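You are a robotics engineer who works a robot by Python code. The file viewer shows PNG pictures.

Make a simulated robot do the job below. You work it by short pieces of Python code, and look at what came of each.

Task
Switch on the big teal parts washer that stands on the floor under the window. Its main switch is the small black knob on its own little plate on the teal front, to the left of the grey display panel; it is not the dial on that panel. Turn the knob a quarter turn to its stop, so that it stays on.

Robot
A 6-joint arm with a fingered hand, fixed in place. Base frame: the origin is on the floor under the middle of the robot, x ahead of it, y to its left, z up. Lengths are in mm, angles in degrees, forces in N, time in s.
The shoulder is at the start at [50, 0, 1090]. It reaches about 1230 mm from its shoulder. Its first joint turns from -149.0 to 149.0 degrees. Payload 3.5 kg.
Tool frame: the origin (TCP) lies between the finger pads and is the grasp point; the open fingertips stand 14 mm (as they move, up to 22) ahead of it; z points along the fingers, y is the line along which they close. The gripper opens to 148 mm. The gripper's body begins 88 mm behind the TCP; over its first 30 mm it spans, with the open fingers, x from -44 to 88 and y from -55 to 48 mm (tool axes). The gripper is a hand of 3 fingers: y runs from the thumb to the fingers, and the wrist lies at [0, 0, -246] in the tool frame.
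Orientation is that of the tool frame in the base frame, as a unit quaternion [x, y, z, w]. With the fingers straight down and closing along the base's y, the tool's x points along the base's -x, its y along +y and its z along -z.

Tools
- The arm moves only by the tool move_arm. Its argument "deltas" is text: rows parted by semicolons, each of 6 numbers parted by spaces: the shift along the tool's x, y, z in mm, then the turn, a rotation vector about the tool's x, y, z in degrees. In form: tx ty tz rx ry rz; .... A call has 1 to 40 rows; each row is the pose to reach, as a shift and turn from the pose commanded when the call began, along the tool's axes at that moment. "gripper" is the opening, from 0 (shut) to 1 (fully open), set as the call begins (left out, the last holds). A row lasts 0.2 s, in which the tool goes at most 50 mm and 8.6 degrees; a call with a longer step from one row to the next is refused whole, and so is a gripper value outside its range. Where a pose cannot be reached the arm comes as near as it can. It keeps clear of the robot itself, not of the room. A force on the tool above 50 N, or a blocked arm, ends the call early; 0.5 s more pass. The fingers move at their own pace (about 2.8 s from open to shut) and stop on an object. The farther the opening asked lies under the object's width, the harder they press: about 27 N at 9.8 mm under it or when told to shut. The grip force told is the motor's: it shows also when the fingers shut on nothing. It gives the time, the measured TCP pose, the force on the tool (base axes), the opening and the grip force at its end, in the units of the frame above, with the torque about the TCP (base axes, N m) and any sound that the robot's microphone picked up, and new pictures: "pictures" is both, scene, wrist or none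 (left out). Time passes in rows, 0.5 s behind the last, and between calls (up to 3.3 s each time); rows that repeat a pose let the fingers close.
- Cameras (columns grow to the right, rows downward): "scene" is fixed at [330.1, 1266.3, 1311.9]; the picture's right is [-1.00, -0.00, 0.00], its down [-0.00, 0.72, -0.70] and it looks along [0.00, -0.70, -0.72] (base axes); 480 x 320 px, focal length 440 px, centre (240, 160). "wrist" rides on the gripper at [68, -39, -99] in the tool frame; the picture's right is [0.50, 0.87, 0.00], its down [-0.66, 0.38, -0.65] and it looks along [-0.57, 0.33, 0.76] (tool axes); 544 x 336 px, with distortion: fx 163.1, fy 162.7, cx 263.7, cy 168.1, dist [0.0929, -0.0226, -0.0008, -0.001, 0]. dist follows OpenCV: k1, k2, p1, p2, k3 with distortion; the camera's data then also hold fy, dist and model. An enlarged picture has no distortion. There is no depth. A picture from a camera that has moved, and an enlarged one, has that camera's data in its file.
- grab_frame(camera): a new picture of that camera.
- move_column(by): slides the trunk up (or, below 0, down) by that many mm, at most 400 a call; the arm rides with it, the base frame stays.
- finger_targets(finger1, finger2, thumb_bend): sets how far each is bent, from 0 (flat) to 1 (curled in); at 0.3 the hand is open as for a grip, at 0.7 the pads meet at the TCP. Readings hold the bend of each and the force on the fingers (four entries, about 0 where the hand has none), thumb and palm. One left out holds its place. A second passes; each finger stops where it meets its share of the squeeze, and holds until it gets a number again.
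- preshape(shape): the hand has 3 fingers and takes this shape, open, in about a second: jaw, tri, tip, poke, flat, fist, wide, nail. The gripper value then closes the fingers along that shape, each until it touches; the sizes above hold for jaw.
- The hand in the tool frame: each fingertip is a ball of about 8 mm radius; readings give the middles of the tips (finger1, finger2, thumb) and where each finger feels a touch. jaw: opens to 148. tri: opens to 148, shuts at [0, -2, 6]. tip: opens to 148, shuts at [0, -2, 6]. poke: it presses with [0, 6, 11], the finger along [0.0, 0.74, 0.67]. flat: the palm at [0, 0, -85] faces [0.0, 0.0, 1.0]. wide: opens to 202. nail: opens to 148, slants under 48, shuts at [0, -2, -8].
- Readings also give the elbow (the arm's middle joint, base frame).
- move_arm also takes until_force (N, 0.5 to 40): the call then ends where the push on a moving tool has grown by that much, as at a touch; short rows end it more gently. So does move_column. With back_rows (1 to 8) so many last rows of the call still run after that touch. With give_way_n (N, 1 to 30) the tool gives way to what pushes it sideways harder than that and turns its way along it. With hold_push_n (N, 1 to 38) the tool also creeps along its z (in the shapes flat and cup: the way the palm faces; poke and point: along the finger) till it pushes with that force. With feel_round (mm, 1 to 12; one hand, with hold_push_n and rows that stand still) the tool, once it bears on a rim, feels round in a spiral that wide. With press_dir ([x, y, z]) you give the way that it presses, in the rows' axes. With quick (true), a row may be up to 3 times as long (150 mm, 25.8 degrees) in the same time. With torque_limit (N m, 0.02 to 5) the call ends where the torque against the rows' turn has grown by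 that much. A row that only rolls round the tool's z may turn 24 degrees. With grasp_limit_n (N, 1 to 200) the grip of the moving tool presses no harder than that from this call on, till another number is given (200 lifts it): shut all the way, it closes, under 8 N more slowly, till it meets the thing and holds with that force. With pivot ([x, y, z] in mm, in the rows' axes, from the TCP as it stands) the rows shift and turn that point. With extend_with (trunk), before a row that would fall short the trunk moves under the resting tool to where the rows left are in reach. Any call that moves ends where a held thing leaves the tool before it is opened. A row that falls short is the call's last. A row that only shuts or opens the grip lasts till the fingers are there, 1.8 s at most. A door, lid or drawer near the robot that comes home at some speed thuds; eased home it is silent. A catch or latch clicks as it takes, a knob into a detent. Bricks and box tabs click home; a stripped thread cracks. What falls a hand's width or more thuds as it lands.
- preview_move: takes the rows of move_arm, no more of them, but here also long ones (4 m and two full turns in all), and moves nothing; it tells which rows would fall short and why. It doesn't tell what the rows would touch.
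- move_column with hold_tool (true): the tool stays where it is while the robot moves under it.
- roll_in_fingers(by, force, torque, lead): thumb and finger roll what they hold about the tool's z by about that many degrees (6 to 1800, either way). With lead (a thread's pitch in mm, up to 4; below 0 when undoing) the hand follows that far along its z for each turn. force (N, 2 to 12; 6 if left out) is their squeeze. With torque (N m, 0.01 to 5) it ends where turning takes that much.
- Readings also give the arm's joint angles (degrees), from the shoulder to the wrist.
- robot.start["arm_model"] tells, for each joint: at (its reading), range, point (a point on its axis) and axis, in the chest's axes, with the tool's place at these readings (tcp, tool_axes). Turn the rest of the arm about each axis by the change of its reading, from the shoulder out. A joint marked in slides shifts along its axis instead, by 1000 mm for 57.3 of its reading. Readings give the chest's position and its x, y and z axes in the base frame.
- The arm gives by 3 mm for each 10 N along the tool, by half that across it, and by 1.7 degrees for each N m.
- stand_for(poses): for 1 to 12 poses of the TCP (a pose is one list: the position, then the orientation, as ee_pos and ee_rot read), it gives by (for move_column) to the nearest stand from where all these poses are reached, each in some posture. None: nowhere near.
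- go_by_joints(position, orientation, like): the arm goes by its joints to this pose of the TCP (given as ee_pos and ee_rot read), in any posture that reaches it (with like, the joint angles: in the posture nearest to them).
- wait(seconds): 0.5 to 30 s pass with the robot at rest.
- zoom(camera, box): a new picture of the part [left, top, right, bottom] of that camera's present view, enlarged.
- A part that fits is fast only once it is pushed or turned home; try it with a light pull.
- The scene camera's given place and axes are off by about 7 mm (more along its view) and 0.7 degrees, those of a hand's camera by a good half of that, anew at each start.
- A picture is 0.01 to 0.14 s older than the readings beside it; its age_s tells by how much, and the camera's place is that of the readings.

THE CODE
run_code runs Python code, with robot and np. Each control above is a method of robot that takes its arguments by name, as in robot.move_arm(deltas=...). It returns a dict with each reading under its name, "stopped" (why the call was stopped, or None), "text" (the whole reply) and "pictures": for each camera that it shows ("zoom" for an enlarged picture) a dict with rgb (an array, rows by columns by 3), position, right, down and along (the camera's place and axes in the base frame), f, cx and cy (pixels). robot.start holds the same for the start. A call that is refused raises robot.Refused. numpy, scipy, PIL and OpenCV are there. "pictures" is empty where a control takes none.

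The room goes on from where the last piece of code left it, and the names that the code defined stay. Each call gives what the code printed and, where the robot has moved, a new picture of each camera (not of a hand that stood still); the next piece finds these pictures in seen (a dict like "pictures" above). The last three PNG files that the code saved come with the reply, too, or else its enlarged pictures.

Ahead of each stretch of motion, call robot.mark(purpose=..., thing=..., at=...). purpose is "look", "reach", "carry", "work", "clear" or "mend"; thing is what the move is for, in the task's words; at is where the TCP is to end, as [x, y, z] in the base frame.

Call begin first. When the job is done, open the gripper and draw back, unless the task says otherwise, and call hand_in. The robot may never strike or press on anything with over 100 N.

Request:
begin()

```text
The code runs in /workdir/runs/start0.
t: 0.0
ee_pos: [135.9, 679.1, 844.3]
ee_rot: [0.001, 1.0, 0.001, 0.0]
contact_force: [-0.9, 0.4, -0.4]
torque: [-0.03, 0.01, -0.02]
opening: 147.5
finger_force: 0.0
shape: jaw
bend: [0.3, 0.3, 0.3]
finger forces: [0.1, 0.0, 0.0, 0.1, 0.0, 0.0]
fingertips: [[71.6, 41.9, 6.1], [-71.2, 41.5, 5.7], [-0.7, -82.3, 6.0]]
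joint angles: [-82.8, 0.0, 4.5, 9.4, 0.0, -89.9, -7.2]
elbow: [121.1, 579.3, 1089.9]
trunk travel left (down, up): [-605.0, 365.0]
chest position: [0.3, 1.0, 1089.3]
chest axes: [[1.0, -0.0002, 0.0], [0.0002, 1.0, -0.0002], [0.0, 0.0002, 1.0]]
at 0 s; pictures: scene, wrist
```

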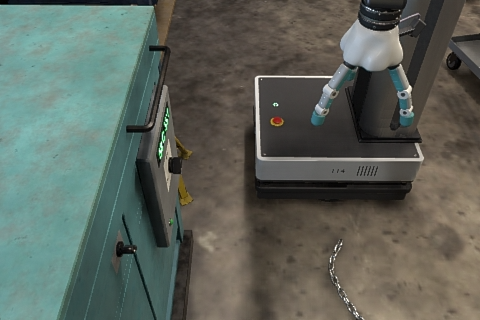

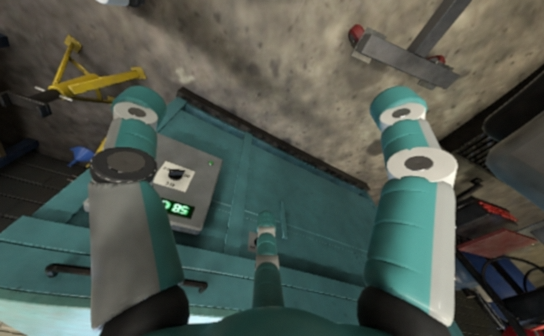

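```python
print(robot.start.keys())
for k,v in robot.start.items():
    if k not in('pictures','text'): print(k,v)
for c,p in robot.start['pictures'].items():
    print(c,{k:v for k,v in p.items() if k!='rgb'})
z1=robot.zoom(camera='scene',box=[90,220,170,280])
z2=robot.zoom(camera='wrist',box=[225,205,315,265])
z3=robot.zoom(camera='scene',box=[60,60,240,320])
for z in (z1,z2,z3): print(z['text'], {k:v for k,v in z['pictures']['zoom'].items() if k!='rgb'})
```

```text
dict_keys(['stopped', 'text', 't', 'ee_pos', 'ee_rot', 'contact_force', 'torque', 'opening', 'finger_force', 'shape', 'bend', 'finger forces', 'fingertips', 'joint angles', 'elbow', 'trunk travel left (down, up)', 'chest position', 'chest axes', 'pictures', 'arm_model'])
stopped None
t 0.0
ee_pos [135.9, 679.1, 844.3]
ee_rot [0.001, 1.0, 0.001, 0.0]
contact_force [-0.9, 0.4, -0.4]
torque [-0.03, 0.01, -0.02]
opening 147.5
finger_force 0.0
shape jaw
bend [0.3, 0.3, 0.3]
finger forces [0.1, 0.0, 0.0, 0.1, 0.0, 0.0]
fingertips [[71.6, 41.9, 6.1], [-71.2, 41.5, 5.7], [-0.7, -82.3, 6.0]]
joint angles [-82.8, 0.0, 4.5, 9.4, 0.0, -89.9, -7.2]
elbow [121.1, 579.3, 1089.9]
trunk travel left (down, up) [-605.0, 365.0]
chest position [0.3, 1.0, 1089.3]
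chest axes [[1.0, -0.0002, 0.0], [0.0002, 1.0, -0.0002], [0.0, 0.0002, 1.0]]
arm_model {'at': [-82.79, 0.0, 4.54, 9.39, 0.01, -89.93, -7.2], 'range': [[-147.0, 147.0], [0.0, 0.0], [0.0, 16.0], [0.0, 16.0], [-164.0, 164.0], [-115.0, 115.0], [-172.0, 172.0]], 'point': [[50.0, -0.2, -109.9], [50.0, -0.2, 0.1], [100.1, 395.9, 0.1], [123.2, 578.4, 0.2], [123.2, 578.4, 0.2], [135.8, 677.6, 0.2], [135.8, 677.7, -64.8]], 'axis': [[0.0, 0.0002, -1.0], [0.0, 0.0, 0.0], [0.1255, 0.9921, 0.0002], [0.1255, 0.9921, 0.0002], [0.1255, 0.9921, 0.0002], [0.9921, -0.1255, -0.0002], [0.0, 0.0014, -1.0]], 'slides': [False, False, True, True, False, False, False], 'tcp': [135.8, 677.9, -245.5], 'tool_axes': [[-1.0, 0.0001, 0.0], [0.0001, 1.0, 0.0014], [0.0, 0.0014, -1.0]]}
scene {'position': array([ 330.1, 1266.3, 1311.9]), 'right': array([-1.    , -0.0024,  0.    ]), 'down': array([-0.0017,  0.7182, -0.6959]), 'along': array([ 0.0017, -0.6959, -0.7182]), 'f': 439.6, 'cx': 240.0, 'cy': 160.0, 'age_s': 0.094}
wrist {'position': array([ 68.5, 639.7, 943.6]), 'right': array([-0.4988,  0.8667,  0.0011]), 'down': array([0.6553, 0.3763, 0.655 ]), 'along': array([ 0.5673,  0.3275, -0.7557]), 'f': 163.1, 'cx': 263.7, 'cy': 168.1, 'fy': 162.7, 'dist': array([ 0.0929, -0.0226, -0.0008, -0.001 ,  0.    ]), 'model': 'radial', 'age_s': 0.024}
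5.33 times; it has an f, cx and cy of its own {'position': array([ 330.1, 1266.3, 1311.9]), 'right': array([-1.    , -0.0024,  0.    ]), 'down': array([-0.0017,  0.7182, -0.6959]), 'along': array([ 0.0017, -0.6959, -0.7182]), 'f': 2344.5, 'cx': 826.7, 'cy': -320.0, 'age_s': 0.094}
5.73 times; it has an f, cx and cy of its own {'position': array([ 68.5, 639.7, 943.6]), 'right': array([-0.4988,  0.8667,  0.0011]), 'down': array([0.6553, 0.3763, 0.655 ]), 'along': array([ 0.5673,  0.3275, -0.7557]), 'f': 934.6, 'cx': 236.5, 'cy': -209.5, 'age_s': 0.024}
1.23 times; it has an f, cx and cy of its own {'position': array([ 330.1, 1266.3, 1311.9]), 'right': array([-1.    , -0.0024,  0.    ]), 'down': array([-0.0017,  0.7182, -0.6959]), 'along': array([ 0.0017, -0.6959, -0.7182]), 'f': 541.0, 'cx': 295.4, 'cy': 123.1, 'age_s': 0.094}
at 0 s; pictures: 002_zoom.png, 003_zoom.png, 004_zoom.png
```

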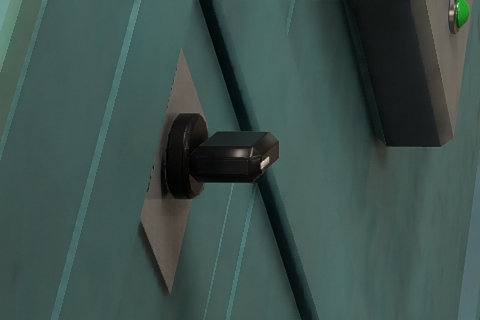

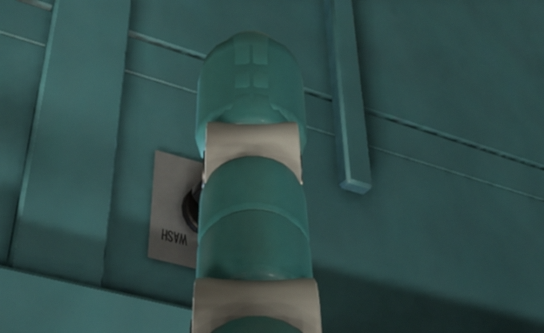

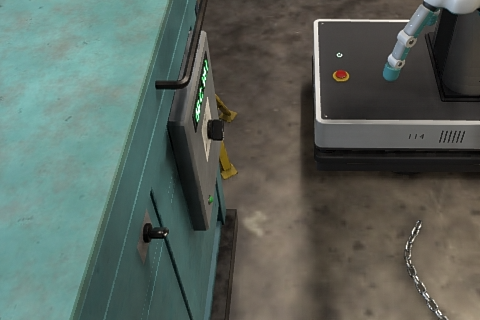

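```python
import cv2
from PIL import Image
from scipy.spatial.transform import Rotation as R
def ray(p,u,v):
    if 'dist' in p and p.get('dist') is not None:
        K=np.array([[p['f'],0,p['cx']],[0,p.get('fy',p['f']),p['cy']],[0,0,1]])
        x,y=cv2.undistortPoints(np.array([[[u,v]]],float),K,np.array(p['dist']))[0,0]
    else:
        x=(u-p['cx'])/p['f'];y=(v-p['cy'])/p['f']
    d=x*p['right']+y*p['down']+p['along']
    return np.array(p['position']),d/np.linalg.norm(d)
def tri(*rs):
    A=np.zeros((3,3));b=np.zeros(3)
    for o,d in rs:
        M=np.eye(3)-np.outer(d,d);A+=M;b+=M@o
    X=np.linalg.solve(A,b)
    return X,[round(float(np.linalg.norm(np.cross(X-o,d))),1) for o,d in rs]
def proj(p,X):
    d=np.array(X)-p['position'];c=np.array([d@p['right'],d@p['down'],d@p['along']])
    if p.get('dist') is not None:
        K=np.array([[p['f'],0,p['cx']],[0,p.get('fy',p['f']),p['cy']],[0,0,1]])
        return cv2.projectPoints(c[None],np.zeros(3),np.zeros(3),K,np.array(p['dist']))[0][0,0]
    return np.array([p['cx']+p['f']*c[0]/c[2],p['cy']+p['f']*c[1]/c[2]])
S1=z1['pictures']['zoom'];W1=z2['pictures']['zoom']
# plate corners: scene far-top(toward robot, high) ... 
sc={'a':(181,48),'b':(140,222),'c':(170,295),'d':(208,135)}
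wc={'low_near_panel':(156,151),'top_near_panel':(148,257)}
for k,s in sc.items():
    for j,w in wc.items():
        print(k,j,tri(ray(S1,*s),ray(W1,*w)))
print(tri(ray(S1,178,157),ray(W1,208,208)))
z4=robot.zoom(camera='wrist',box=[130,130,330,300])
z5=robot.zoom(camera='scene',box=[120,70,210,260])
Image.fromarray(S1['rgb']).resize((1440,960),Image.BICUBIC).save('a.png')
Image.fromarray(z4['pictures']['zoom']['rgb']).resize((1088,z4['pictures']['zoom']['rgb'].shape[0]*1088//z4['pictures']['zoom']['rgb'].shape[1]),Image.BICUBIC).save('b.png')
Image.fromarray(robot.start['pictures']['scene']['rgb']).resize((1440,960),Image.BICUBIC).save('c.png')
```

```text
a low_near_panel (array([527.97739648, 840.40953816, 688.38890904]), [13.6, 13.6])
a top_near_panel (array([527.09816888, 853.89251698, 731.5292264 ]), [3.8, 3.8])
b low_near_panel (array([553.17414749, 867.40367095, 656.66756356]), [4.9, 4.9])
b top_near_panel (array([548.99869592, 880.42019962, 706.69568769]), [22.4, 22.4])
c low_near_panel (array([550.46078385, 877.05466302, 647.71775113]), [17.1, 17.1])
c top_near_panel (array([545.36890632, 889.64358192, 699.85774826]), [34.0, 34.0])
d low_near_panel (array([527.98437455, 851.68302479, 675.63046628]), [0.1, 0.1])
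d top_near_panel (array([525.89752303, 864.84774243, 721.40668782]), [17.0, 17.0])
(array([524.11331548, 881.36943539, 705.02663989]), [2.9, 2.9])
at 0 s; pictures: a.png, b.png, c.png
```

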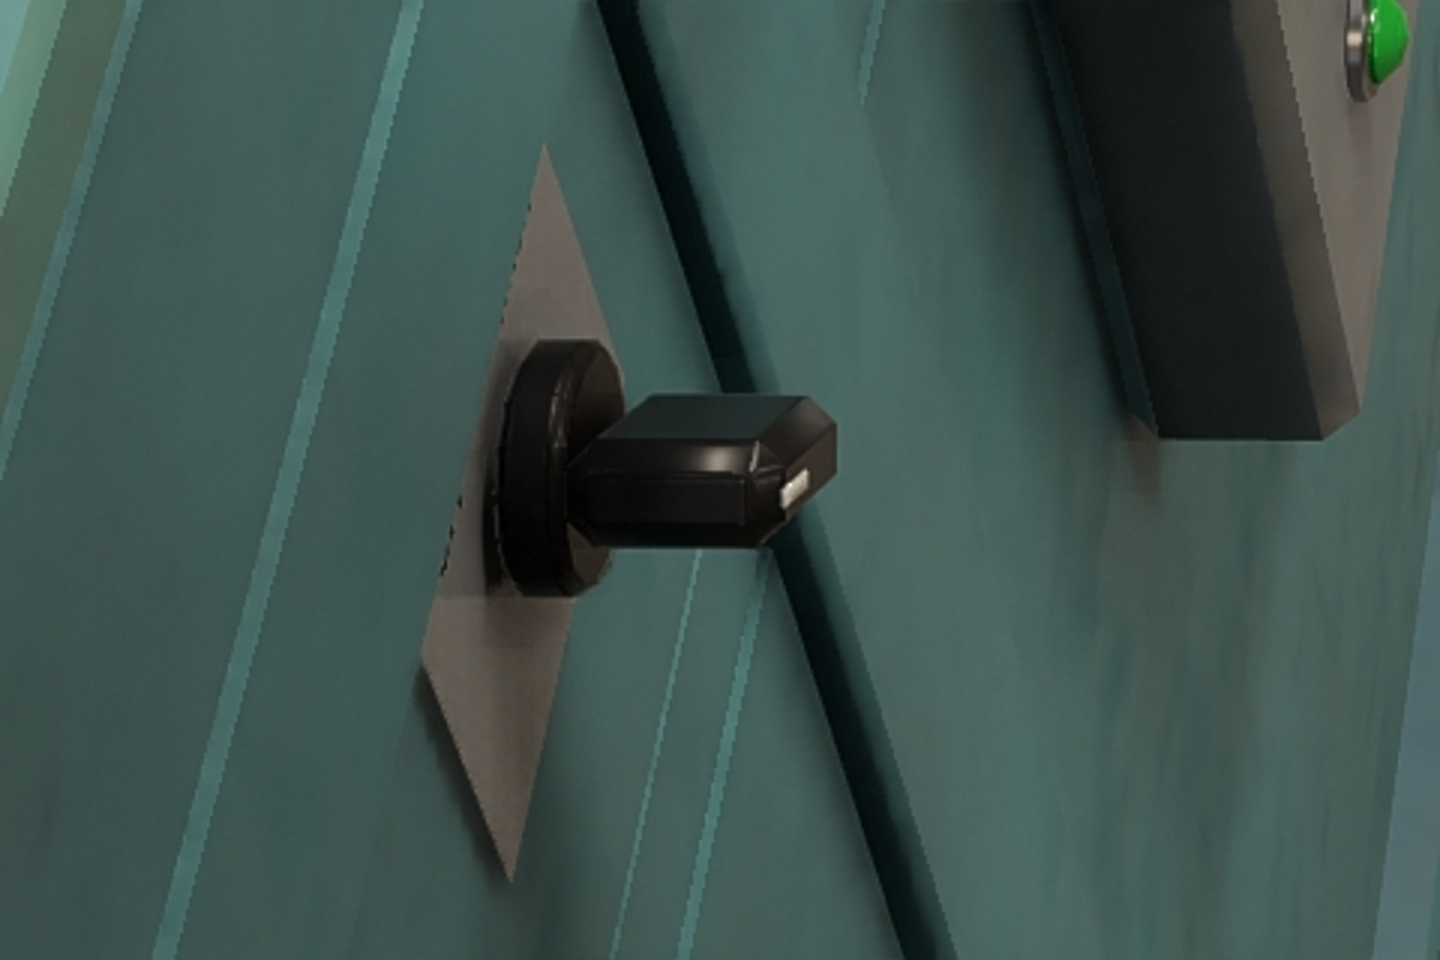

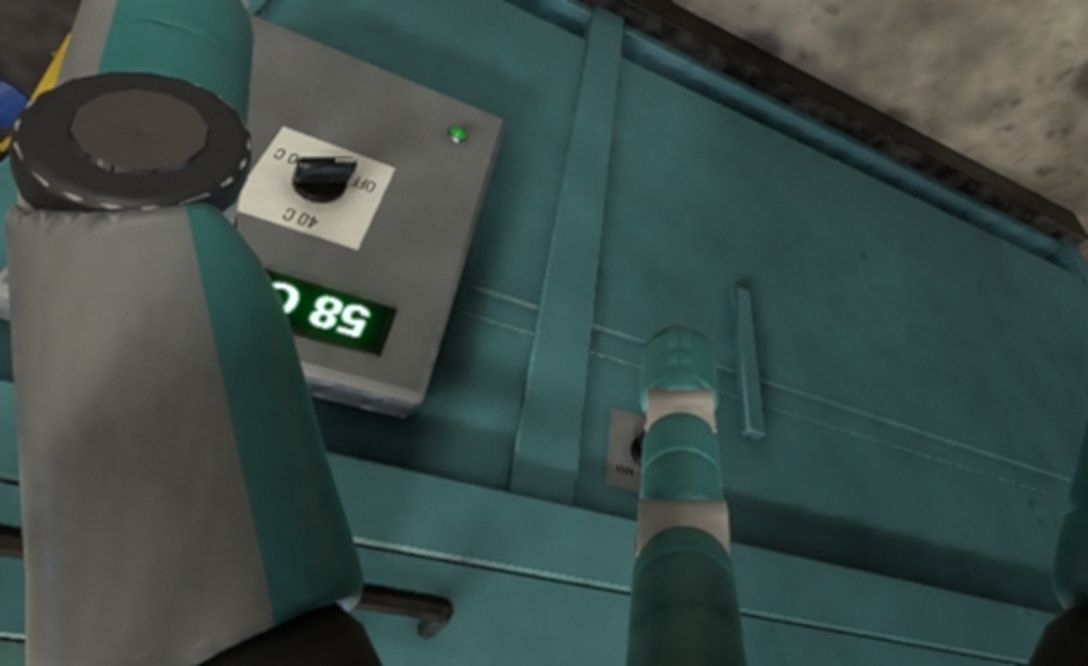

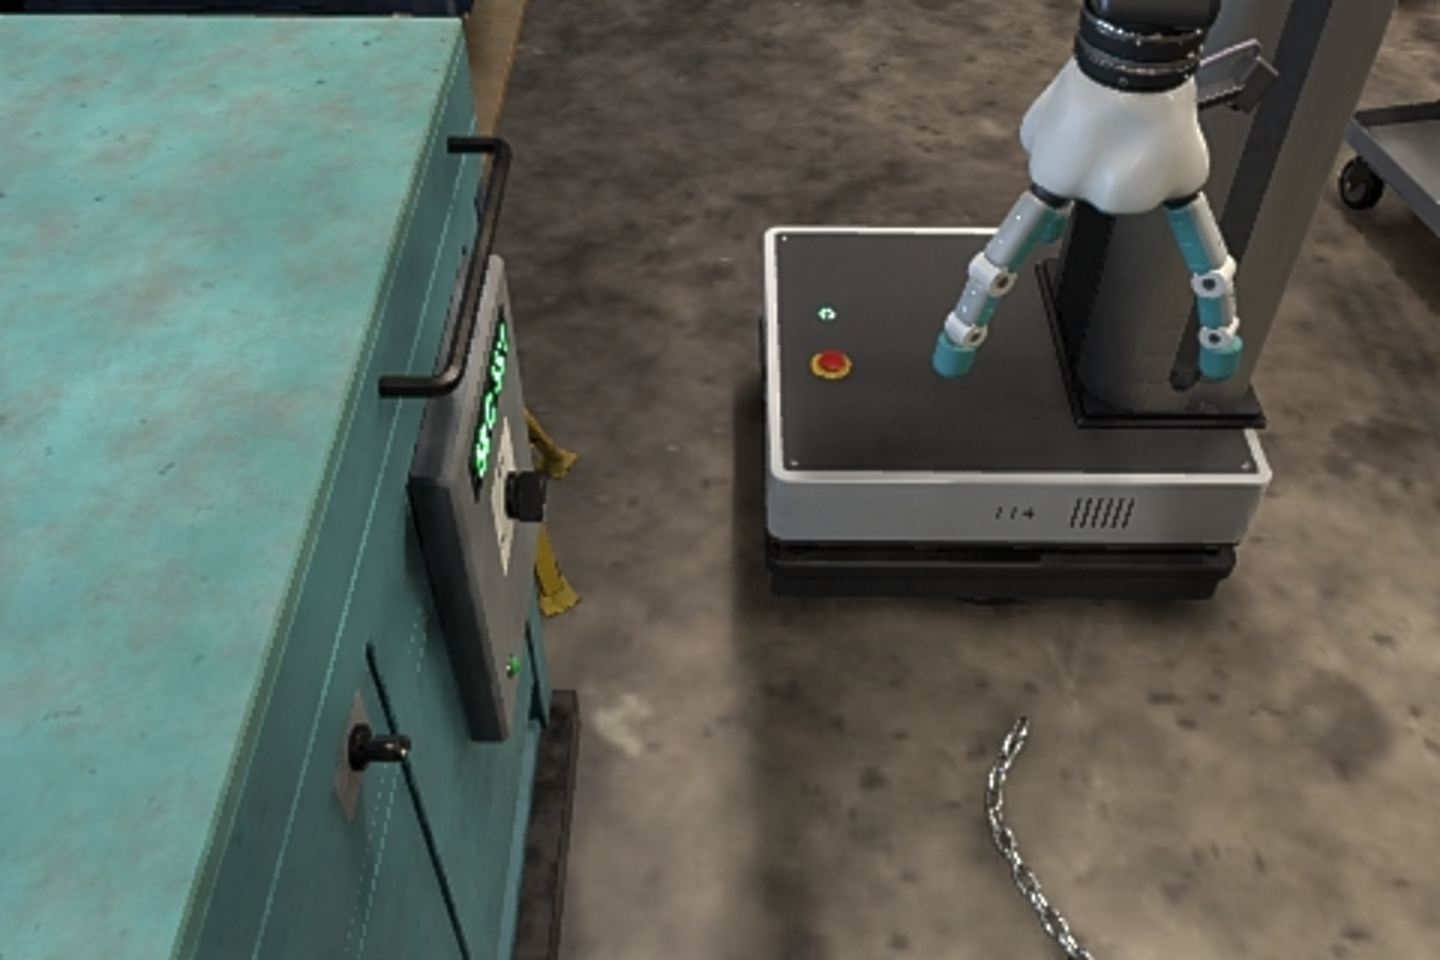

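```python
def onx(p,u,v,x):
    o,d=ray(p,u,v);return o+d*(x-o[0])/d[0]
def onz(p,u,v,z):
    o,d=ray(p,u,v);return o+d*(z-o[2])/d[2]
np.set_printoptions(precision=1,suppress=True)
for k,s in {'a':(545,143),'b':(421,662),'c':(511,884)}.items(): print(k,onx(S1,s[0]/3,s[1]/3,527))
for s in [(521,208),(436,578),(443,572),(459,497)]: print('txt',onx(S1,s[0]/3,s[1]/3,527))
for s in [(156,151),(148,257),(195,268),(200,160),(160,235),(188,240)]:print('w',onx(W1,*s,527))
for x in (497,495,493):
  print(x,[onx(S1,s[0]/3,s[1]/3,x) for s in [(836,424),(836,470),(783,470),(783,520),(786,498),(805,478)]])
S=robot.start['pictures']['scene']
print([onz(S,u/3,v/3,900) for u,v in [(462,20),(320,492),(173,955),(2,15)]])
print([onz(S,u/3,v/3,1000) for u,v in [(462,20),(320,492),(173,955),(2,15)]])
W4=z4['pictures']['zoom'];print(W4['rgb'].shape)
s=W4['rgb'].shape[1]/1088
print('led',tri(ray(S,514/3,665/3),ray(W4,457*s,133*s)))
print('handle',tri(ray(S,382/3,386/3),ray(W4,428*s,630*s)))
print('panel low corner',tri(ray(S,505/3,738/3),ray(W4,503*s,120*s)))
print('dial',tri(ray(S,545/3,497/3),ray(W4,326*s,165*s)))
R0=R.from_quat(robot.start['ee_rot']);P0=np.array(robot.start['ee_pos'])
def Rt(a): # tool z=+x, roll a about +x from (x down,y left)
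    return R.from_rotvec([np.radians(a),0,0])*R.from_matrix(np.array([[0,0,-1],[0,1,0],[1,0,0]]).T)
def row(Pc,Rc,P,Rr):
    return np.r_[Rc.inv().apply(np.array(P)-Pc),np.degrees((Rc.inv()*Rr).as_rotvec())]
def txt(rows): return '; '.join(' '.join('%.2f'%v for v in r) for r in rows)
print(robot.preview_move(deltas=txt([row(P0,R0,[420,881,705],Rt(-45))]))['text'])
print(robot.stand_for(poses=[[420,881,705,*Rt(-45).as_quat()],[500,881,705,*Rt(-45).as_quat()],[500,881,705,*Rt(50).as_quat()]])['text'])
```

```text
a [527.  851.5 722.9]
b [527.  911.7 723.6]
c [527.  911.4 681.3]
txt [527.  861.2 725.5]
txt [527.  903.4 724.9]
txt [527.  901.7 723.3]
txt [527.  893.6 723.8]
w [527.  851.1 676.3]
w [527.  850.7 734.8]
w [527.  878.4 734.7]
w [527.  879.5 674.3]
w [527.  856.8 722.1]
w [527.  873.7 721.1]
497 [array([497. , 873. , 704.9]), array([497. , 876.3, 701.6]), array([497. , 888.5, 720.6]), array([497. , 892. , 717.1]), array([497. , 889.8, 717.6]), array([497. , 884.1, 712.3])]
495 [array([495. , 877.7, 712.2]), array([495. , 881. , 708.9]), array([495. , 893. , 727.7]), array([495. , 896.4, 724.3]), array([495. , 894.3, 724.7]), array([495. , 888.7, 719.5])]
493 [array([493. , 882.5, 719.4]), array([493. , 885.7, 716.2]), array([493. , 897.5, 734.7]), array([493. , 900.9, 731.4]), array([493. , 898.8, 731.8]), array([493. , 893.3, 726.7])]
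[array([501.6, 446.8, 900. ]), array([503.5, 874.8, 900. ]), array([ 506.9, 1080.8,  900. ]), array([806.4, 440.6, 900. ])]
[array([ 459.9,  645.8, 1000. ]), array([ 461.4,  969.9, 1000. ]), array([ 464. , 1125.9, 1000. ]), array([ 690.7,  641.1, 1000. ])]
(333, 544, 3)
led (array([489.9, 661.9, 481.7]), [0.9, 0.9])
handle (array([511.4, 741.8, 841. ]), [0.9, 0.9])
panel low corner (array([497.4, 697.4, 433. ]), [2.3, 2.3])
dial (array([463.6, 585.7, 591.4]), [0.5, 0.5])
would fall short: row 1 (row 1: the arm can't take that pose from this posture; short by 372.0 mm and 97.0 degrees; no clear posture reaches the last pose from here; with extend_with the robot looks for a place from which the rows are in reach)
fingertips at the last pose, as now bent (base frame): [[426.0, 859.0, 626.0], [425.0, 960.0, 726.0], [426.0, 822.0, 763.0]]
by: None
at 0 s; pictures: scene, wrist
```

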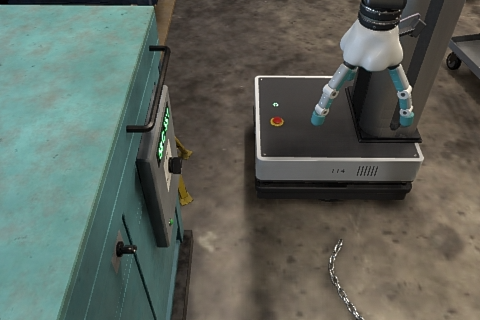

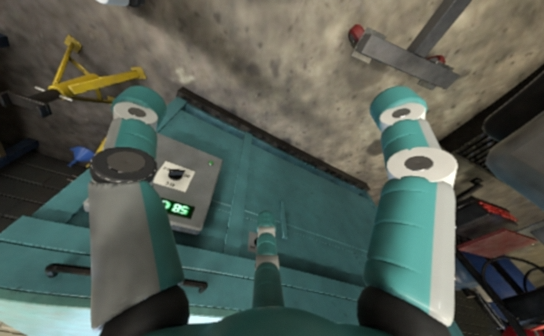

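```python
from scipy.optimize import least_squares
M=robot.start['arm_model']
def fk(q,dz=0):
    T=np.eye(4)
    for i in range(7):
        d=q[i]-M['at'][i];ax=np.array(M['axis'][i]);pt=np.array(M['point'][i]);A=np.eye(4)
        if M['slides'][i]: A[:3,3]=ax*d*1000/57.3
        else:
            A[:3,:3]=R.from_rotvec(ax*np.radians(d)).as_matrix();A[:3,3]=pt-A[:3,:3]@pt
        T=T@A
    E=np.eye(4);E[:3,:3]=np.array(M['tool_axes']).T;E[:3,3]=M['tcp']
    T=T@E
    return T[:3,3]+np.array([0.3,1,1089.3+dz]),R.from_matrix(T[:3,:3])
def ik(P,Rr,x0):
    def f(x):
        p,r=fk([x[0],0,x[1]/2,x[1]/2,x[2],x[3],x[4]],x[5])
        return np.r_[p-P,200*(r*Rr.inv()).as_rotvec()]
    s=least_squares(f,x0);return s.x,s.cost
x0=[-82.8,13.9,0,-89.9,-7.2,0]
print(fk(M['at'])[0])
for P,a in [([420,881,705],-45),([500,881,705],-45),([500,881,705],50),([420,881,705],135),([500,881,705],225)]:
    print(P,a,ik(np.array(P),Rt(a),[-80,25,-90,-80,0,-380]),ik(np.array(P),Rt(a),[-80,25,90,-80,0,-380]),robot.stand_for(poses=[[*P,*Rt(a).as_quat()]])['text'])
```

```text
[136.1 678.9 843.8]
[420, 881, 705] -45 (array([ -82. ,   25.7,  -90. ,  -82. ,  -45. , -384.6]), np.float64(8.577801092660938e-22)) (array([ -82. ,   25.7,  270. ,  -82. ,  -45. , -384.6]), np.float64(6.198172823477853e-25)) by: None
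[500, 881, 705] -45 (array([ -77. ,   26.6,  -90. ,  -77. ,  -45. , -384.6]), np.float64(6.047883481157738e-26)) (array([ -77. ,   26.6,  270. ,  -77. ,  -45. , -384.6]), np.float64(1.055853343783392e-26)) by: None
[500, 881, 705] 50 (array([ -77. ,   26.6,  -90. ,  -77. ,   50. , -384.6]), np.float64(7.246367806985747e-26)) (array([ -77. ,   26.6,  -90. ,  -77. ,   50. , -384.6]), np.float64(2.3015239763028744e-24)) by: None
[420, 881, 705] 135 (array([ -82. ,   25.7,  -90. ,  -82. ,  135. , -384.6]), np.float64(5.035213224449084e-22)) (array([ -82. ,   25.7,   90. ,   82. ,  -45. , -384.5]), np.float64(1.7760439072049148e-26)) by: None
[500, 881, 705] 225 (array([ -77. ,   26.6,  -90. ,  -77. , -135. , -384.6]), np.float64(3.664123319283515e-26)) (array([ -76.9,   26.6,   90. ,   77. ,   45. , -384.5]), np.float64(1.0861382069728925e-25)) by: None
at 0 s; pictures: scene, wrist
```

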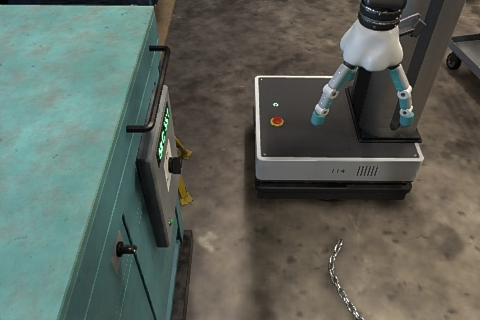

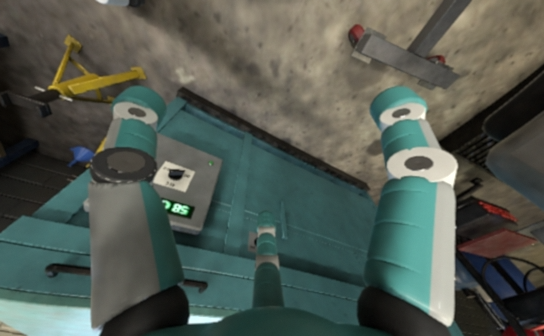

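```python
for dz in (10,30,60,100,-30,-60,-100):
    print(dz,robot.preview_move(deltas=txt([row(P0,R0,P0+[0,0,dz],R0)]))['text'].split('\n')[0])
for z in (1090,1075,1060,1030):
    print(z,robot.preview_move(deltas=txt([row(P0,R0,[420,881,z],Rt(-45))]))['text'].split('\n')[0])
def jpath(xa,xb,n):
    out=[]
    for t in np.linspace(0,1,n+1)[1:]:
        x=np.array(xa)+(np.array(xb)-xa)*t
        out.append(fk([x[0],0,x[1]/2,x[1]/2,x[2],x[3],x[4]],x[5]))
    return out
xa=[-82.79,13.93,0,-89.93,-7.2,0];xb=[-82,25.7,-90,-82,-45,0]
print(robot.preview_move(deltas=txt([row(P0,R0,p,r) for p,r in jpath(xa,xb,16)]))['text'])
for z in (690,700,705,710,720,740): print(z,robot.stand_for(poses=[[420,881,z,*Rt(-45).as_quat()]])['text'])
```

```text
10 would fall short: row 1 (row 1: the arm can't take that pose from this posture; short by 10.0 mm and 0.0 degrees; no clear posture reaches the last pose from here; it does with the tool turned by [15.0, 0.0, 0.0] degrees about the base axes; with extend_with the robot looks for a place from which the rows are in reach)
30 would fall short: row 1 (row 1: the arm can't take that pose from this posture; short by 31.0 mm and 0.0 degrees; no clear posture reaches the last pose from here; with extend_with the robot looks for a place from which the rows are in reach)
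60 would fall short: row 1 (row 1: the arm can't take that pose from this posture; short by 61.0 mm and 0.0 degrees; no clear posture reaches the last pose from here; with extend_with the robot looks for a place from which the rows are in reach)
100 would fall short: row 1 (row 1: the arm can't take that pose from this posture; short by 101.0 mm and 0.0 degrees; the last pose is in reach with the trunk moved by 100.0 mm; with extend_with the robot looks for a place from which the rows are in reach)
-30 would fall short: row 1 (row 1: the arm can't take that pose from this posture; short by 29.0 mm and 0.0 degrees; no clear posture reaches the last pose from here; with extend_with the robot looks for a place from which the rows are in reach)
-60 would fall short: row 1 (row 1: the arm can't take that pose from this posture; short by 59.0 mm and 0.0 degrees; no clear posture reaches the last pose from here; with extend_with the robot looks for a place from which the rows are in reach)
-100 would fall short: row 1 (row 1: the arm can't take that pose from this posture; short by 99.0 mm and 0.0 degrees; the last pose is in reach with the trunk moved by -100.0 mm; with extend_with the robot looks for a place from which the rows are in reach)
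1090 would fall short: row 1 (row 1: the arm can't take that pose from this posture; short by 426.0 mm and 98.0 degrees; another posture of the arm reaches the last pose; with extend_with the robot looks for a place from which the rows are in reach)
1075 would fall short: row 1 (row 1: the arm can't take that pose from this posture; short by 417.0 mm and 98.0 degrees; no clear posture reaches the last pose from here; with extend_with the robot looks for a place from which the rows are in reach)
1060 would fall short: row 1 (row 1: the arm can't take that pose from this posture; short by 409.0 mm and 98.0 degrees; no clear posture reaches the last pose from here; with extend_with the robot looks for a place from which the rows are in reach)
1030 would fall short: row 1 (row 1: the arm can't take that pose from this posture; short by 393.0 mm and 98.0 degrees; no clear posture reaches the last pose from here; with extend_with the robot looks for a place from which the rows are in reach)
every row is in reach
fingertips at the last pose, as now bent (base frame): [[425.0, 859.0, 1010.0], [425.0, 960.0, 1111.0], [425.0, 822.0, 1147.0]]
690 by: -400.0
700 by: None
705 by: None
710 by: None
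720 by: None
740 by: None
at 0 s; pictures: scene, wrist
```

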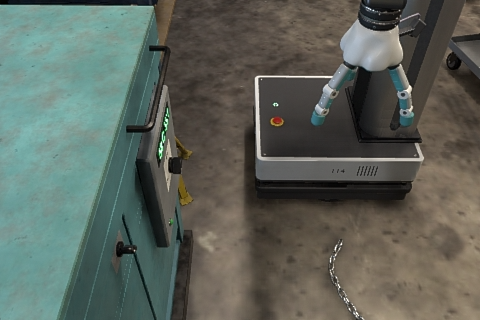

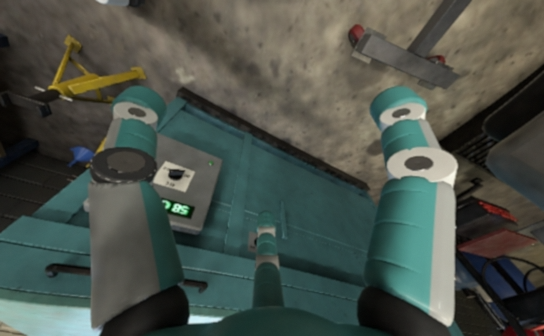

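```python
robot.mark(purpose='reach',thing='main switch knob of the parts washer',at=[430,881,708])
r=robot.move_column(by=-382)
print(r['text'])
Pc=np.array(r['ee_pos']);Rc=R.from_quat(r['ee_rot'])
dz=r['chest position'][2]-1089.3
q=r['joint angles']
xa=np.array([q[0],q[2]+q[3],q[4],q[5],q[6],dz])
xb,_=ik(np.array([430,881,1089.6+dz]),Rt(-45),[-80,25,-90,-80,-45,dz]);xb[5]=dz
n=20
ts=np.linspace(0,1,n+1)[1:];ts=0.4*ts+0.6*(ts*ts*(3-2*ts))
poses=[]
for t in ts:
    x=xa+(xb-xa)*t;poses.append(fk([x[0],0,x[1]/2,x[1]/2,x[2],x[3],x[4]],x[5]))
rows=[row(Pc,Rc,p,rr) for p,rr in poses]
print([p.round() for p,_ in poses])
print(max(np.linalg.norm(poses[i+1][0]-poses[i][0]) for i in range(n-1)),max(np.degrees((poses[i+1][1]*poses[i][1].inv()).magnitude()) for i in range(n-1)))
pv=robot.preview_move(deltas=txt(rows));print(pv['text'])
if 'every row is in reach' in pv['text']:
    r=robot.move_arm(deltas=txt(rows),gripper=0.3,pictures='both');print(r['text'])
```

```text
t: 4.7
ee_pos: [135.1, 677.9, 461.3]
ee_rot: [0.001, 1.0, 0.001, 0.0]
contact_force: [1.4, -0.2, 0.2]
torque: [0.0, 0.01, -0.02]
opening: 147.5
finger_force: 0.1
shape: jaw
bend: [0.3, 0.3, 0.3]
finger forces: [0.0, 0.1, 0.0, 0.0, 0.1, 0.0]
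fingertips: [[71.6, 41.9, 6.1], [-71.2, 41.5, 5.7], [-0.7, -82.3, 6.0]]
joint angles: [-82.8, 0.0, 4.5, 9.4, 0.0, -89.9, -7.2]
elbow: [122.3, 581.0, 710.5]
trunk travel left (down, up): [-223.0, 747.0]
chest position: [1.0, 0.2, 707.4]
chest axes: [[1.0, 0.0, 0.0], [0.0, 1.0, -0.0002], [0.0, 0.0002, 1.0]]
[array([146., 683., 462.]), array([160., 689., 463.]), array([177., 697., 465.]), array([197., 706., 468.]), array([218., 715., 473.]), array([241., 726., 481.]), array([265., 737., 491.]), array([288., 749., 503.]), array([311., 762., 518.]), array([333., 774., 534.]), array([353., 787., 553.]), array([371., 800., 573.]), array([386., 813., 594.]), array([399., 826., 614.]), array([409., 838., 635.]), array([416., 849., 654.]), array([422., 859., 671.]), array([426., 868., 686.]), array([429., 875., 698.]), array([430., 881., 708.])]
30.25627434882972 6.505500512361591
every row is in reach
fingertips at the last pose, as now bent (base frame): [[436.0, 861.0, 629.0], [436.0, 961.0, 730.0], [436.0, 824.0, 767.0]]
t: 6.6
ee_pos: [250.7, 730.9, 485.0]
ee_rot: [-0.09, 0.973, -0.026, 0.21]
contact_force: [0.0, -0.3, 0.3]
torque: [-0.02, 0.01, -0.01]
opening: 57.1
finger_force: 0.0
shape: jaw
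bend: [0.56, 0.56, 0.52]
finger forces: [0.1, 0.0, 0.1, 0.0, 0.0, 0.0]
fingertips: [[28.2, 16.7, 6.6], [-29.0, 17.5, 6.1], [-0.1, -42.1, 6.3]]
joint angles: [-82.4, 0.0, 6.3, 11.0, -24.4, -87.6, -17.6]
elbow: [136.5, 637.6, 711.4]
out of reach, approached as far as the arm can: row 7 (row 7: the arm can't take that pose from this posture; short by 20.0 mm and 4.0 degrees)
joints allow a turn about the tool's z of: [190.0, -150.0]
trunk travel left (down, up): [-223.0, 747.0]
chest position: [-1.0, 0.1, 708.5]
chest axes: [[1.0, 0.0, 0.0001], [0.0, 1.0, -0.0002], [-0.0001, 0.0002, 1.0]]
at 7 s; pictures: scene, wrist
```

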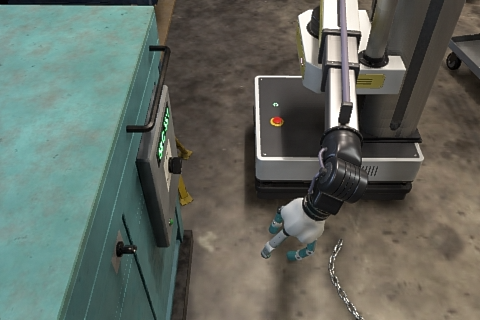

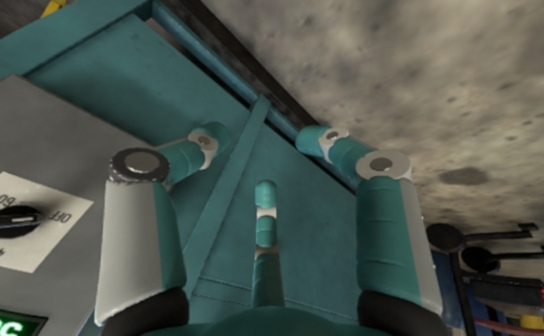

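```python
print(xb)
robot.mark(purpose='reach',thing='main switch knob of the parts washer',at=[430,881,708])
try:
    r=robot.go_by_joints(position=[430,881,708.0],orientation=list(Rt(-45).as_quat()),like=[xb[0],0,xb[1]/2,xb[1]/2,xb[2],xb[3],xb[4]])
    print(r['text'])
except robot.Refused as e: print('refused',e)
```

```text
[ -81.3   25.8  -90.   -81.3  -45.  -381.9]
t: 9.1
ee_pos: [429.3, 881.0, 707.5]
ee_rot: [-0.271, 0.653, -0.272, 0.653]
contact_force: [0.2, 0.5, 0.0]
torque: [0.01, 0.0, 0.02]
opening: 45.9
finger_force: 0.1
shape: jaw
bend: [0.58, 0.58, 0.57]
finger forces: [0.1, 0.0, 0.0, 0.0, 0.0, 0.0]
fingertips: [[25.3, 15.5, 6.1], [-25.9, 15.6, 6.5], [-0.5, -31.2, 6.2]]
joint angles: [-81.3, 0.0, 10.7, 15.1, -89.9, -81.3, -45.1]
elbow: [170.9, 783.4, 709.6]
trunk travel left (down, up): [-223.0, 747.0]
chest position: [-1.0, 0.2, 708.8]
chest axes: [[1.0, 0.0, 0.0], [0.0, 1.0, -0.0002], [0.0, 0.0002, 1.0]]
at 9 s; pictures: scene, wrist
```

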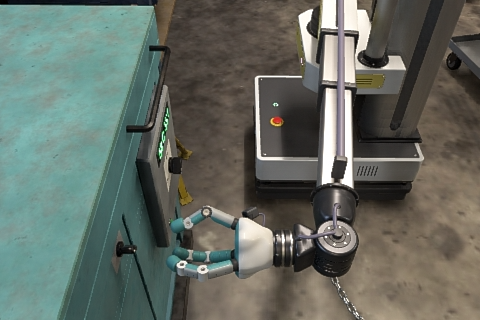

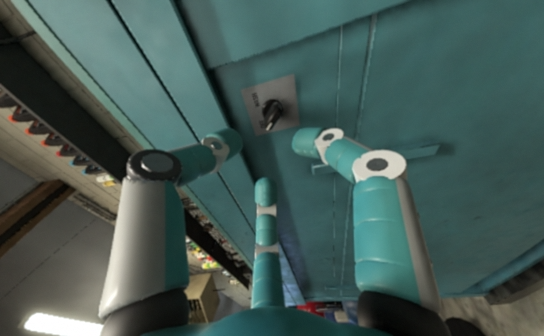

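```python
zw=robot.zoom(camera='wrist',box=[226,66,320,142]);W2=zw['pictures']['zoom']
zs=robot.zoom(camera='scene',box=[105,200,225,290]);S2=zs['pictures']['zoom']
print({k:v for k,v in W2.items() if k!='rgb'},W2['rgb'].shape,S2['rgb'].shape)
def save(p,n,s=3): Image.fromarray(p['rgb']).resize((p['rgb'].shape[1]*s,p['rgb'].shape[0]*s),Image.BICUBIC).save(n)
save(W2,'a.png');save(S2,'b.png')
r_stand=r
```

```text
{'position': array([331.8, 806.6, 688.8]), 'right': array([-0. ,  0.3, -1. ]), 'down': array([-0.7,  0.7,  0.2]), 'along': array([0.8, 0.6, 0.2]), 'f': 741.0, 'cx': 230.5, 'cy': 450.0, 'age_s': 0.049} (333, 544, 3) (320, 480, 3)
at 9 s; pictures: a.png, b.png
```

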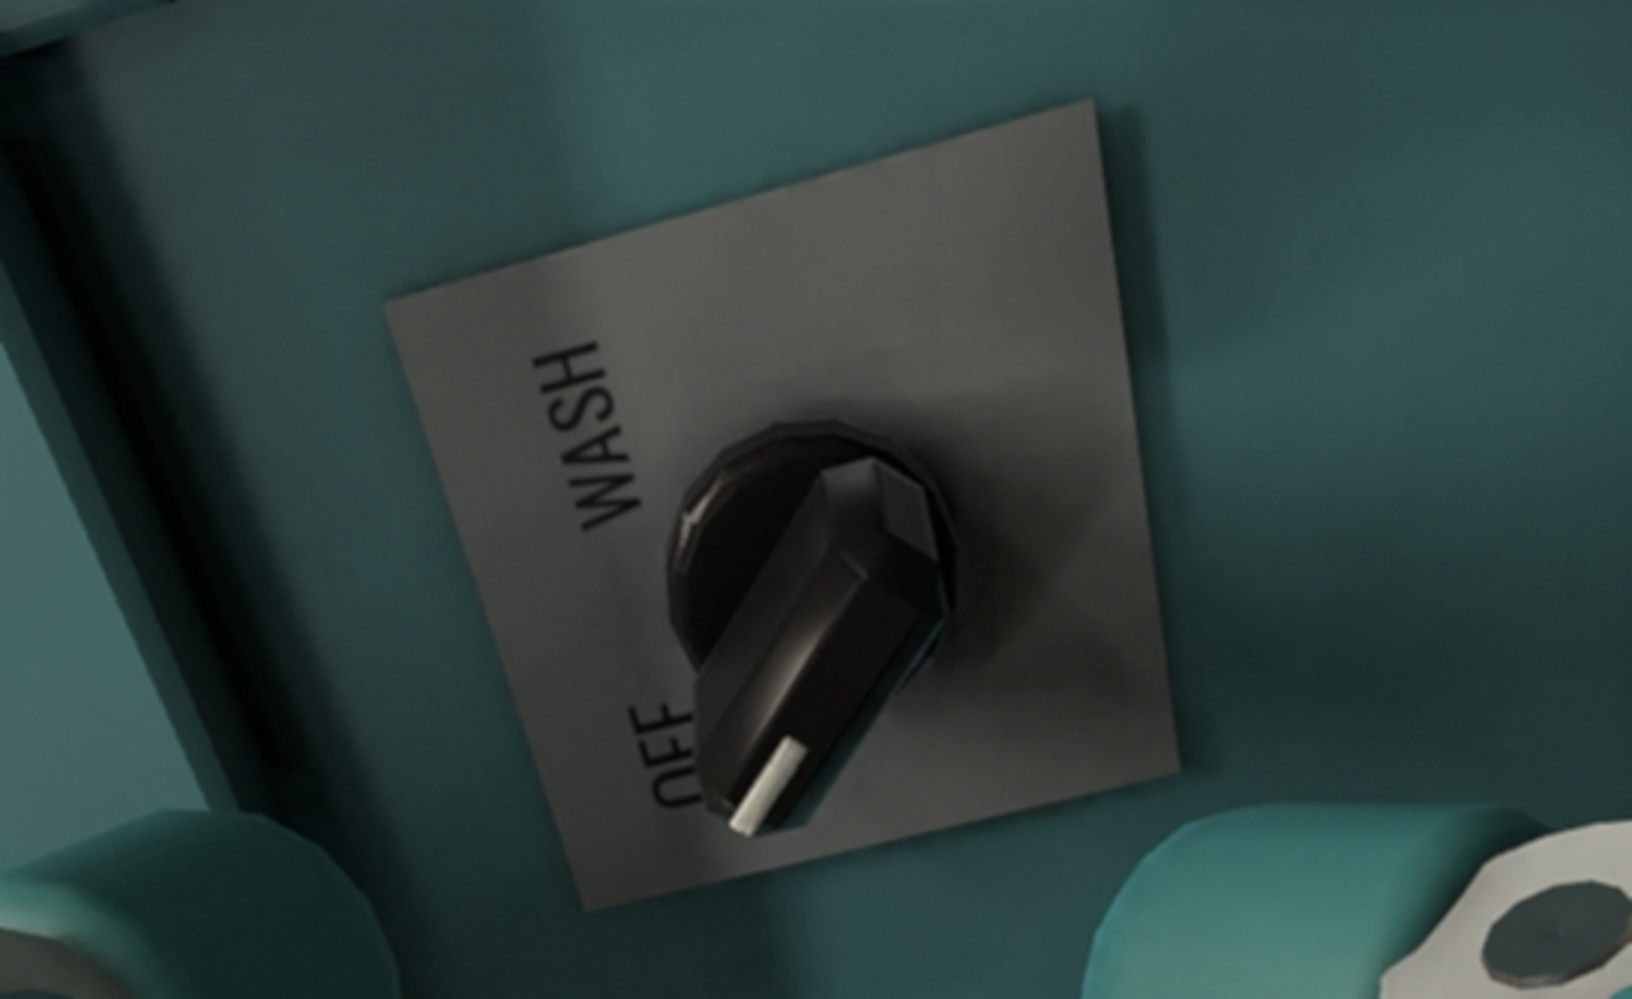

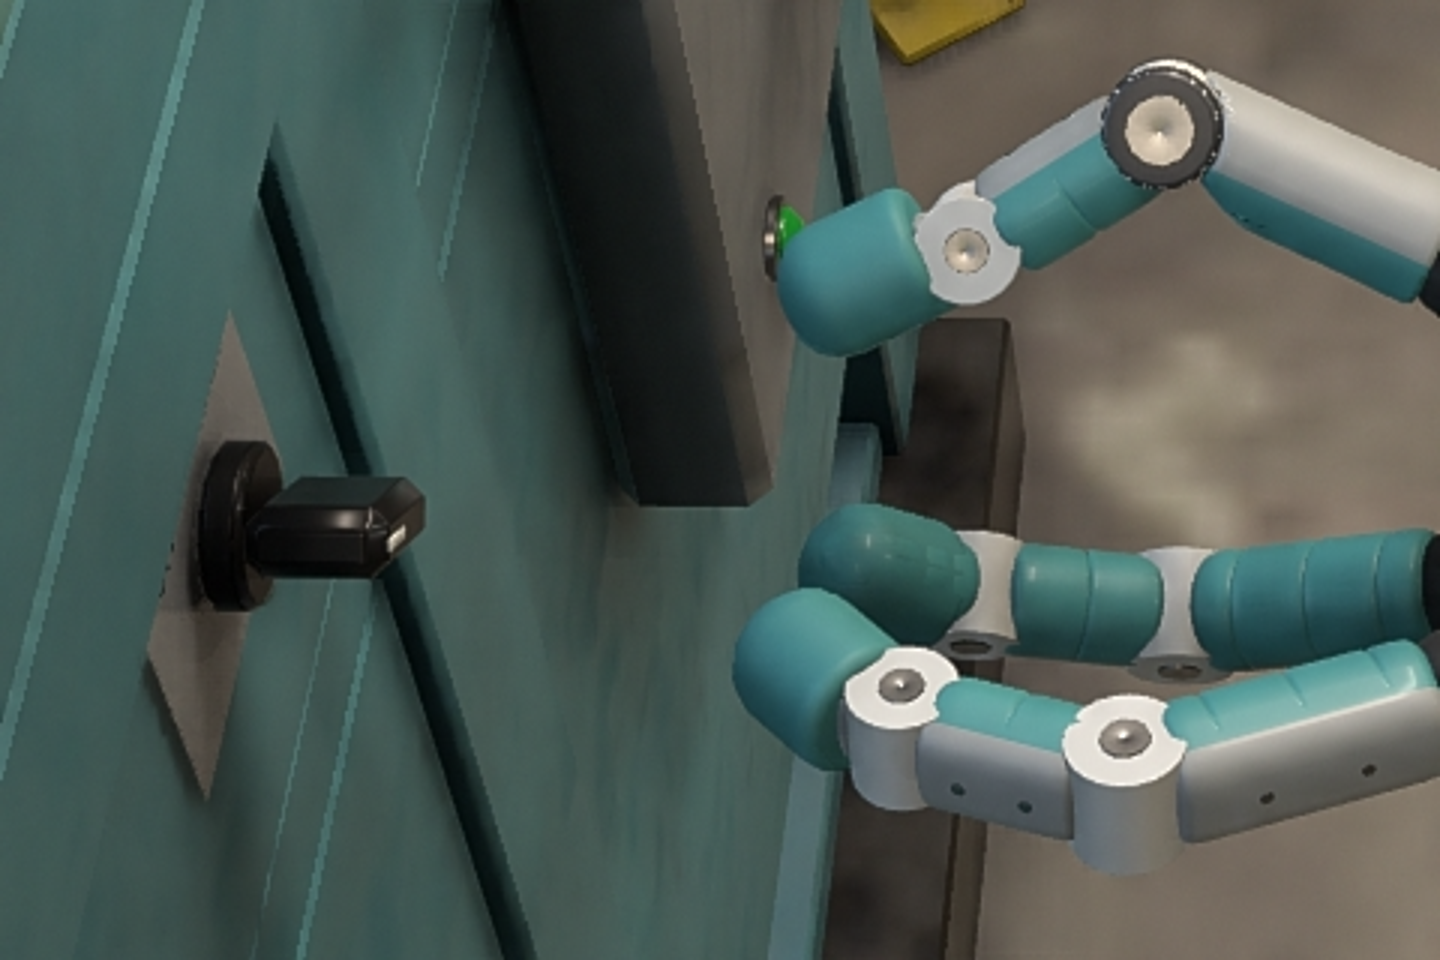

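```python
np.set_printoptions(precision=2,suppress=True)
t3=lambda u,v:((u+.5)/3-.5,(v+.5)/3-.5)
print('corner bottom left',tri(ray(S1,*t3(511,884)),ray(W2,*t3(1180,771))))
print('mark outer',tri(ray(S1,*t3(783,500)),ray(W2,*t3(741,830))))
print('mark inner',tri(ray(S1,*t3(806,478)),ray(W2,*t3(795,742))))
print('w-w bottom right',tri(ray(W1,156,151),ray(W2,*t3(1093,98))))
print('w-w top right',tri(ray(W1,148,257),ray(W2,*t3(384,303))))
for x in (524,527,530):
    c=[onx(W2,*t3(*s),x) for s in [(384,303),(1093,98),(1180,771),(586,911)]]
    print(x,c,np.mean(c,0))
for x in (495,498,501):
    print(x,[onx(W2,*t3(*s),x) for s in [(741,830),(795,742),(866,575),(920,607),(893,591)]])
Pm=np.array(r_stand['ee_pos']);Rm=R.from_quat(r_stand['ee_rot'])
for f in r_stand['fingertips']:
    X=Pm+Rm.apply(f);print(X,proj(S2,X)*3+1,proj(W2,X)*3+1, 'rad px',8*S2['f']*3/((X-S2['position'])@S2['along']))
```

```text
corner bottom left (array([528.25, 908.95, 670.8 ]), [3.5, 3.5])
mark outer (array([497.98, 888.61, 709.24]), [3.6, 3.6])
mark inner (array([497.84, 882.22, 703.21]), [3.6, 3.6])
w-w bottom right (array([541.81, 857.24, 667.42]), [0.8, 0.8])
w-w top right (array([538.3 , 855.71, 729.6 ]), [0.2, 0.2])
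524 [array([524.  , 852.17, 726.72]), array([524.  , 852.3 , 668.96]), array([524.  , 910.03, 669.17]), array([524.  , 909.82, 726.96])] [524.   881.08 697.95]
527 [array([527.  , 852.88, 727.31]), array([527.  , 853.01, 668.65]), array([527.  , 911.64, 668.86]), array([527.  , 911.43, 727.55])] [527.   882.24 698.09]
530 [array([530.  , 853.59, 727.9 ]), array([530.  , 853.73, 668.34]), array([530.  , 913.26, 668.55]), array([530.  , 913.04, 728.15])] [530.   883.4  698.24]
495 [array([495.  , 890.41, 706.99]), array([495.  , 884.14, 701.03]), array([495.  , 872.54, 692.87]), array([495.  , 875.99, 689.45]), array([495.  , 874.26, 691.17])]
498 [array([498.  , 891.95, 707.32]), array([498.  , 885.56, 701.26]), array([498.  , 873.75, 692.94]), array([498.  , 877.26, 689.46]), array([498.  , 875.5 , 691.21])]
501 [array([501.  , 893.49, 707.65]), array([501.  , 886.99, 701.48]), array([501.  , 874.96, 693.02]), array([501.  , 878.54, 689.48]), array([501.  , 876.74, 691.26])]
[435.41 873.99 678.67] [848.87 596.77] [1197.34  966.98] rad px 51.5292413021562
[435.83 910.36 714.71] [794.45 681.32] [ 717.26 1541.46] rad px 55.426822805388035
[435.46 859.34 729.98] [823.2  326.61] [200.42 952.33] rad px 53.48788199489664
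at 9 s; pictures: none, as the robot has not moved
```

```python
zf=robot.zoom(camera='wrist',box=[190,105,340,215]);W3=zf['pictures']['zoom']
def draw(p,Pm,Rm,tips,name,s=3,rad=8):
    im=cv2.resize(p['rgb'],None,fx=s,fy=s,interpolation=cv2.INTER_CUBIC).copy()
    for f in tips:
        X=Pm+Rm.apply(f);d=X-p['position'];d/=np.linalg.norm(d)
        a=np.cross(d,[0,0,1.]);a/=np.linalg.norm(a);b=np.cross(d,a)
        pts=np.array([(proj(p,X+rad*(np.cos(t)*a+np.sin(t)*b))+.5)*s-.5 for t in np.linspace(0,6.283,40)])
        cv2.polylines(im,[pts.round().astype(np.int32)],True,(255,0,0),1)
    Image.fromarray(im).save(name)
draw(W3,Pm,Rm,r_stand['fingertips'],'a.png')
draw(S2,Pm,Rm,r_stand['fingertips'],'b.png')
print(W3['f'])
```

```text
497.8
at 9 s; pictures: a.png, b.png
```

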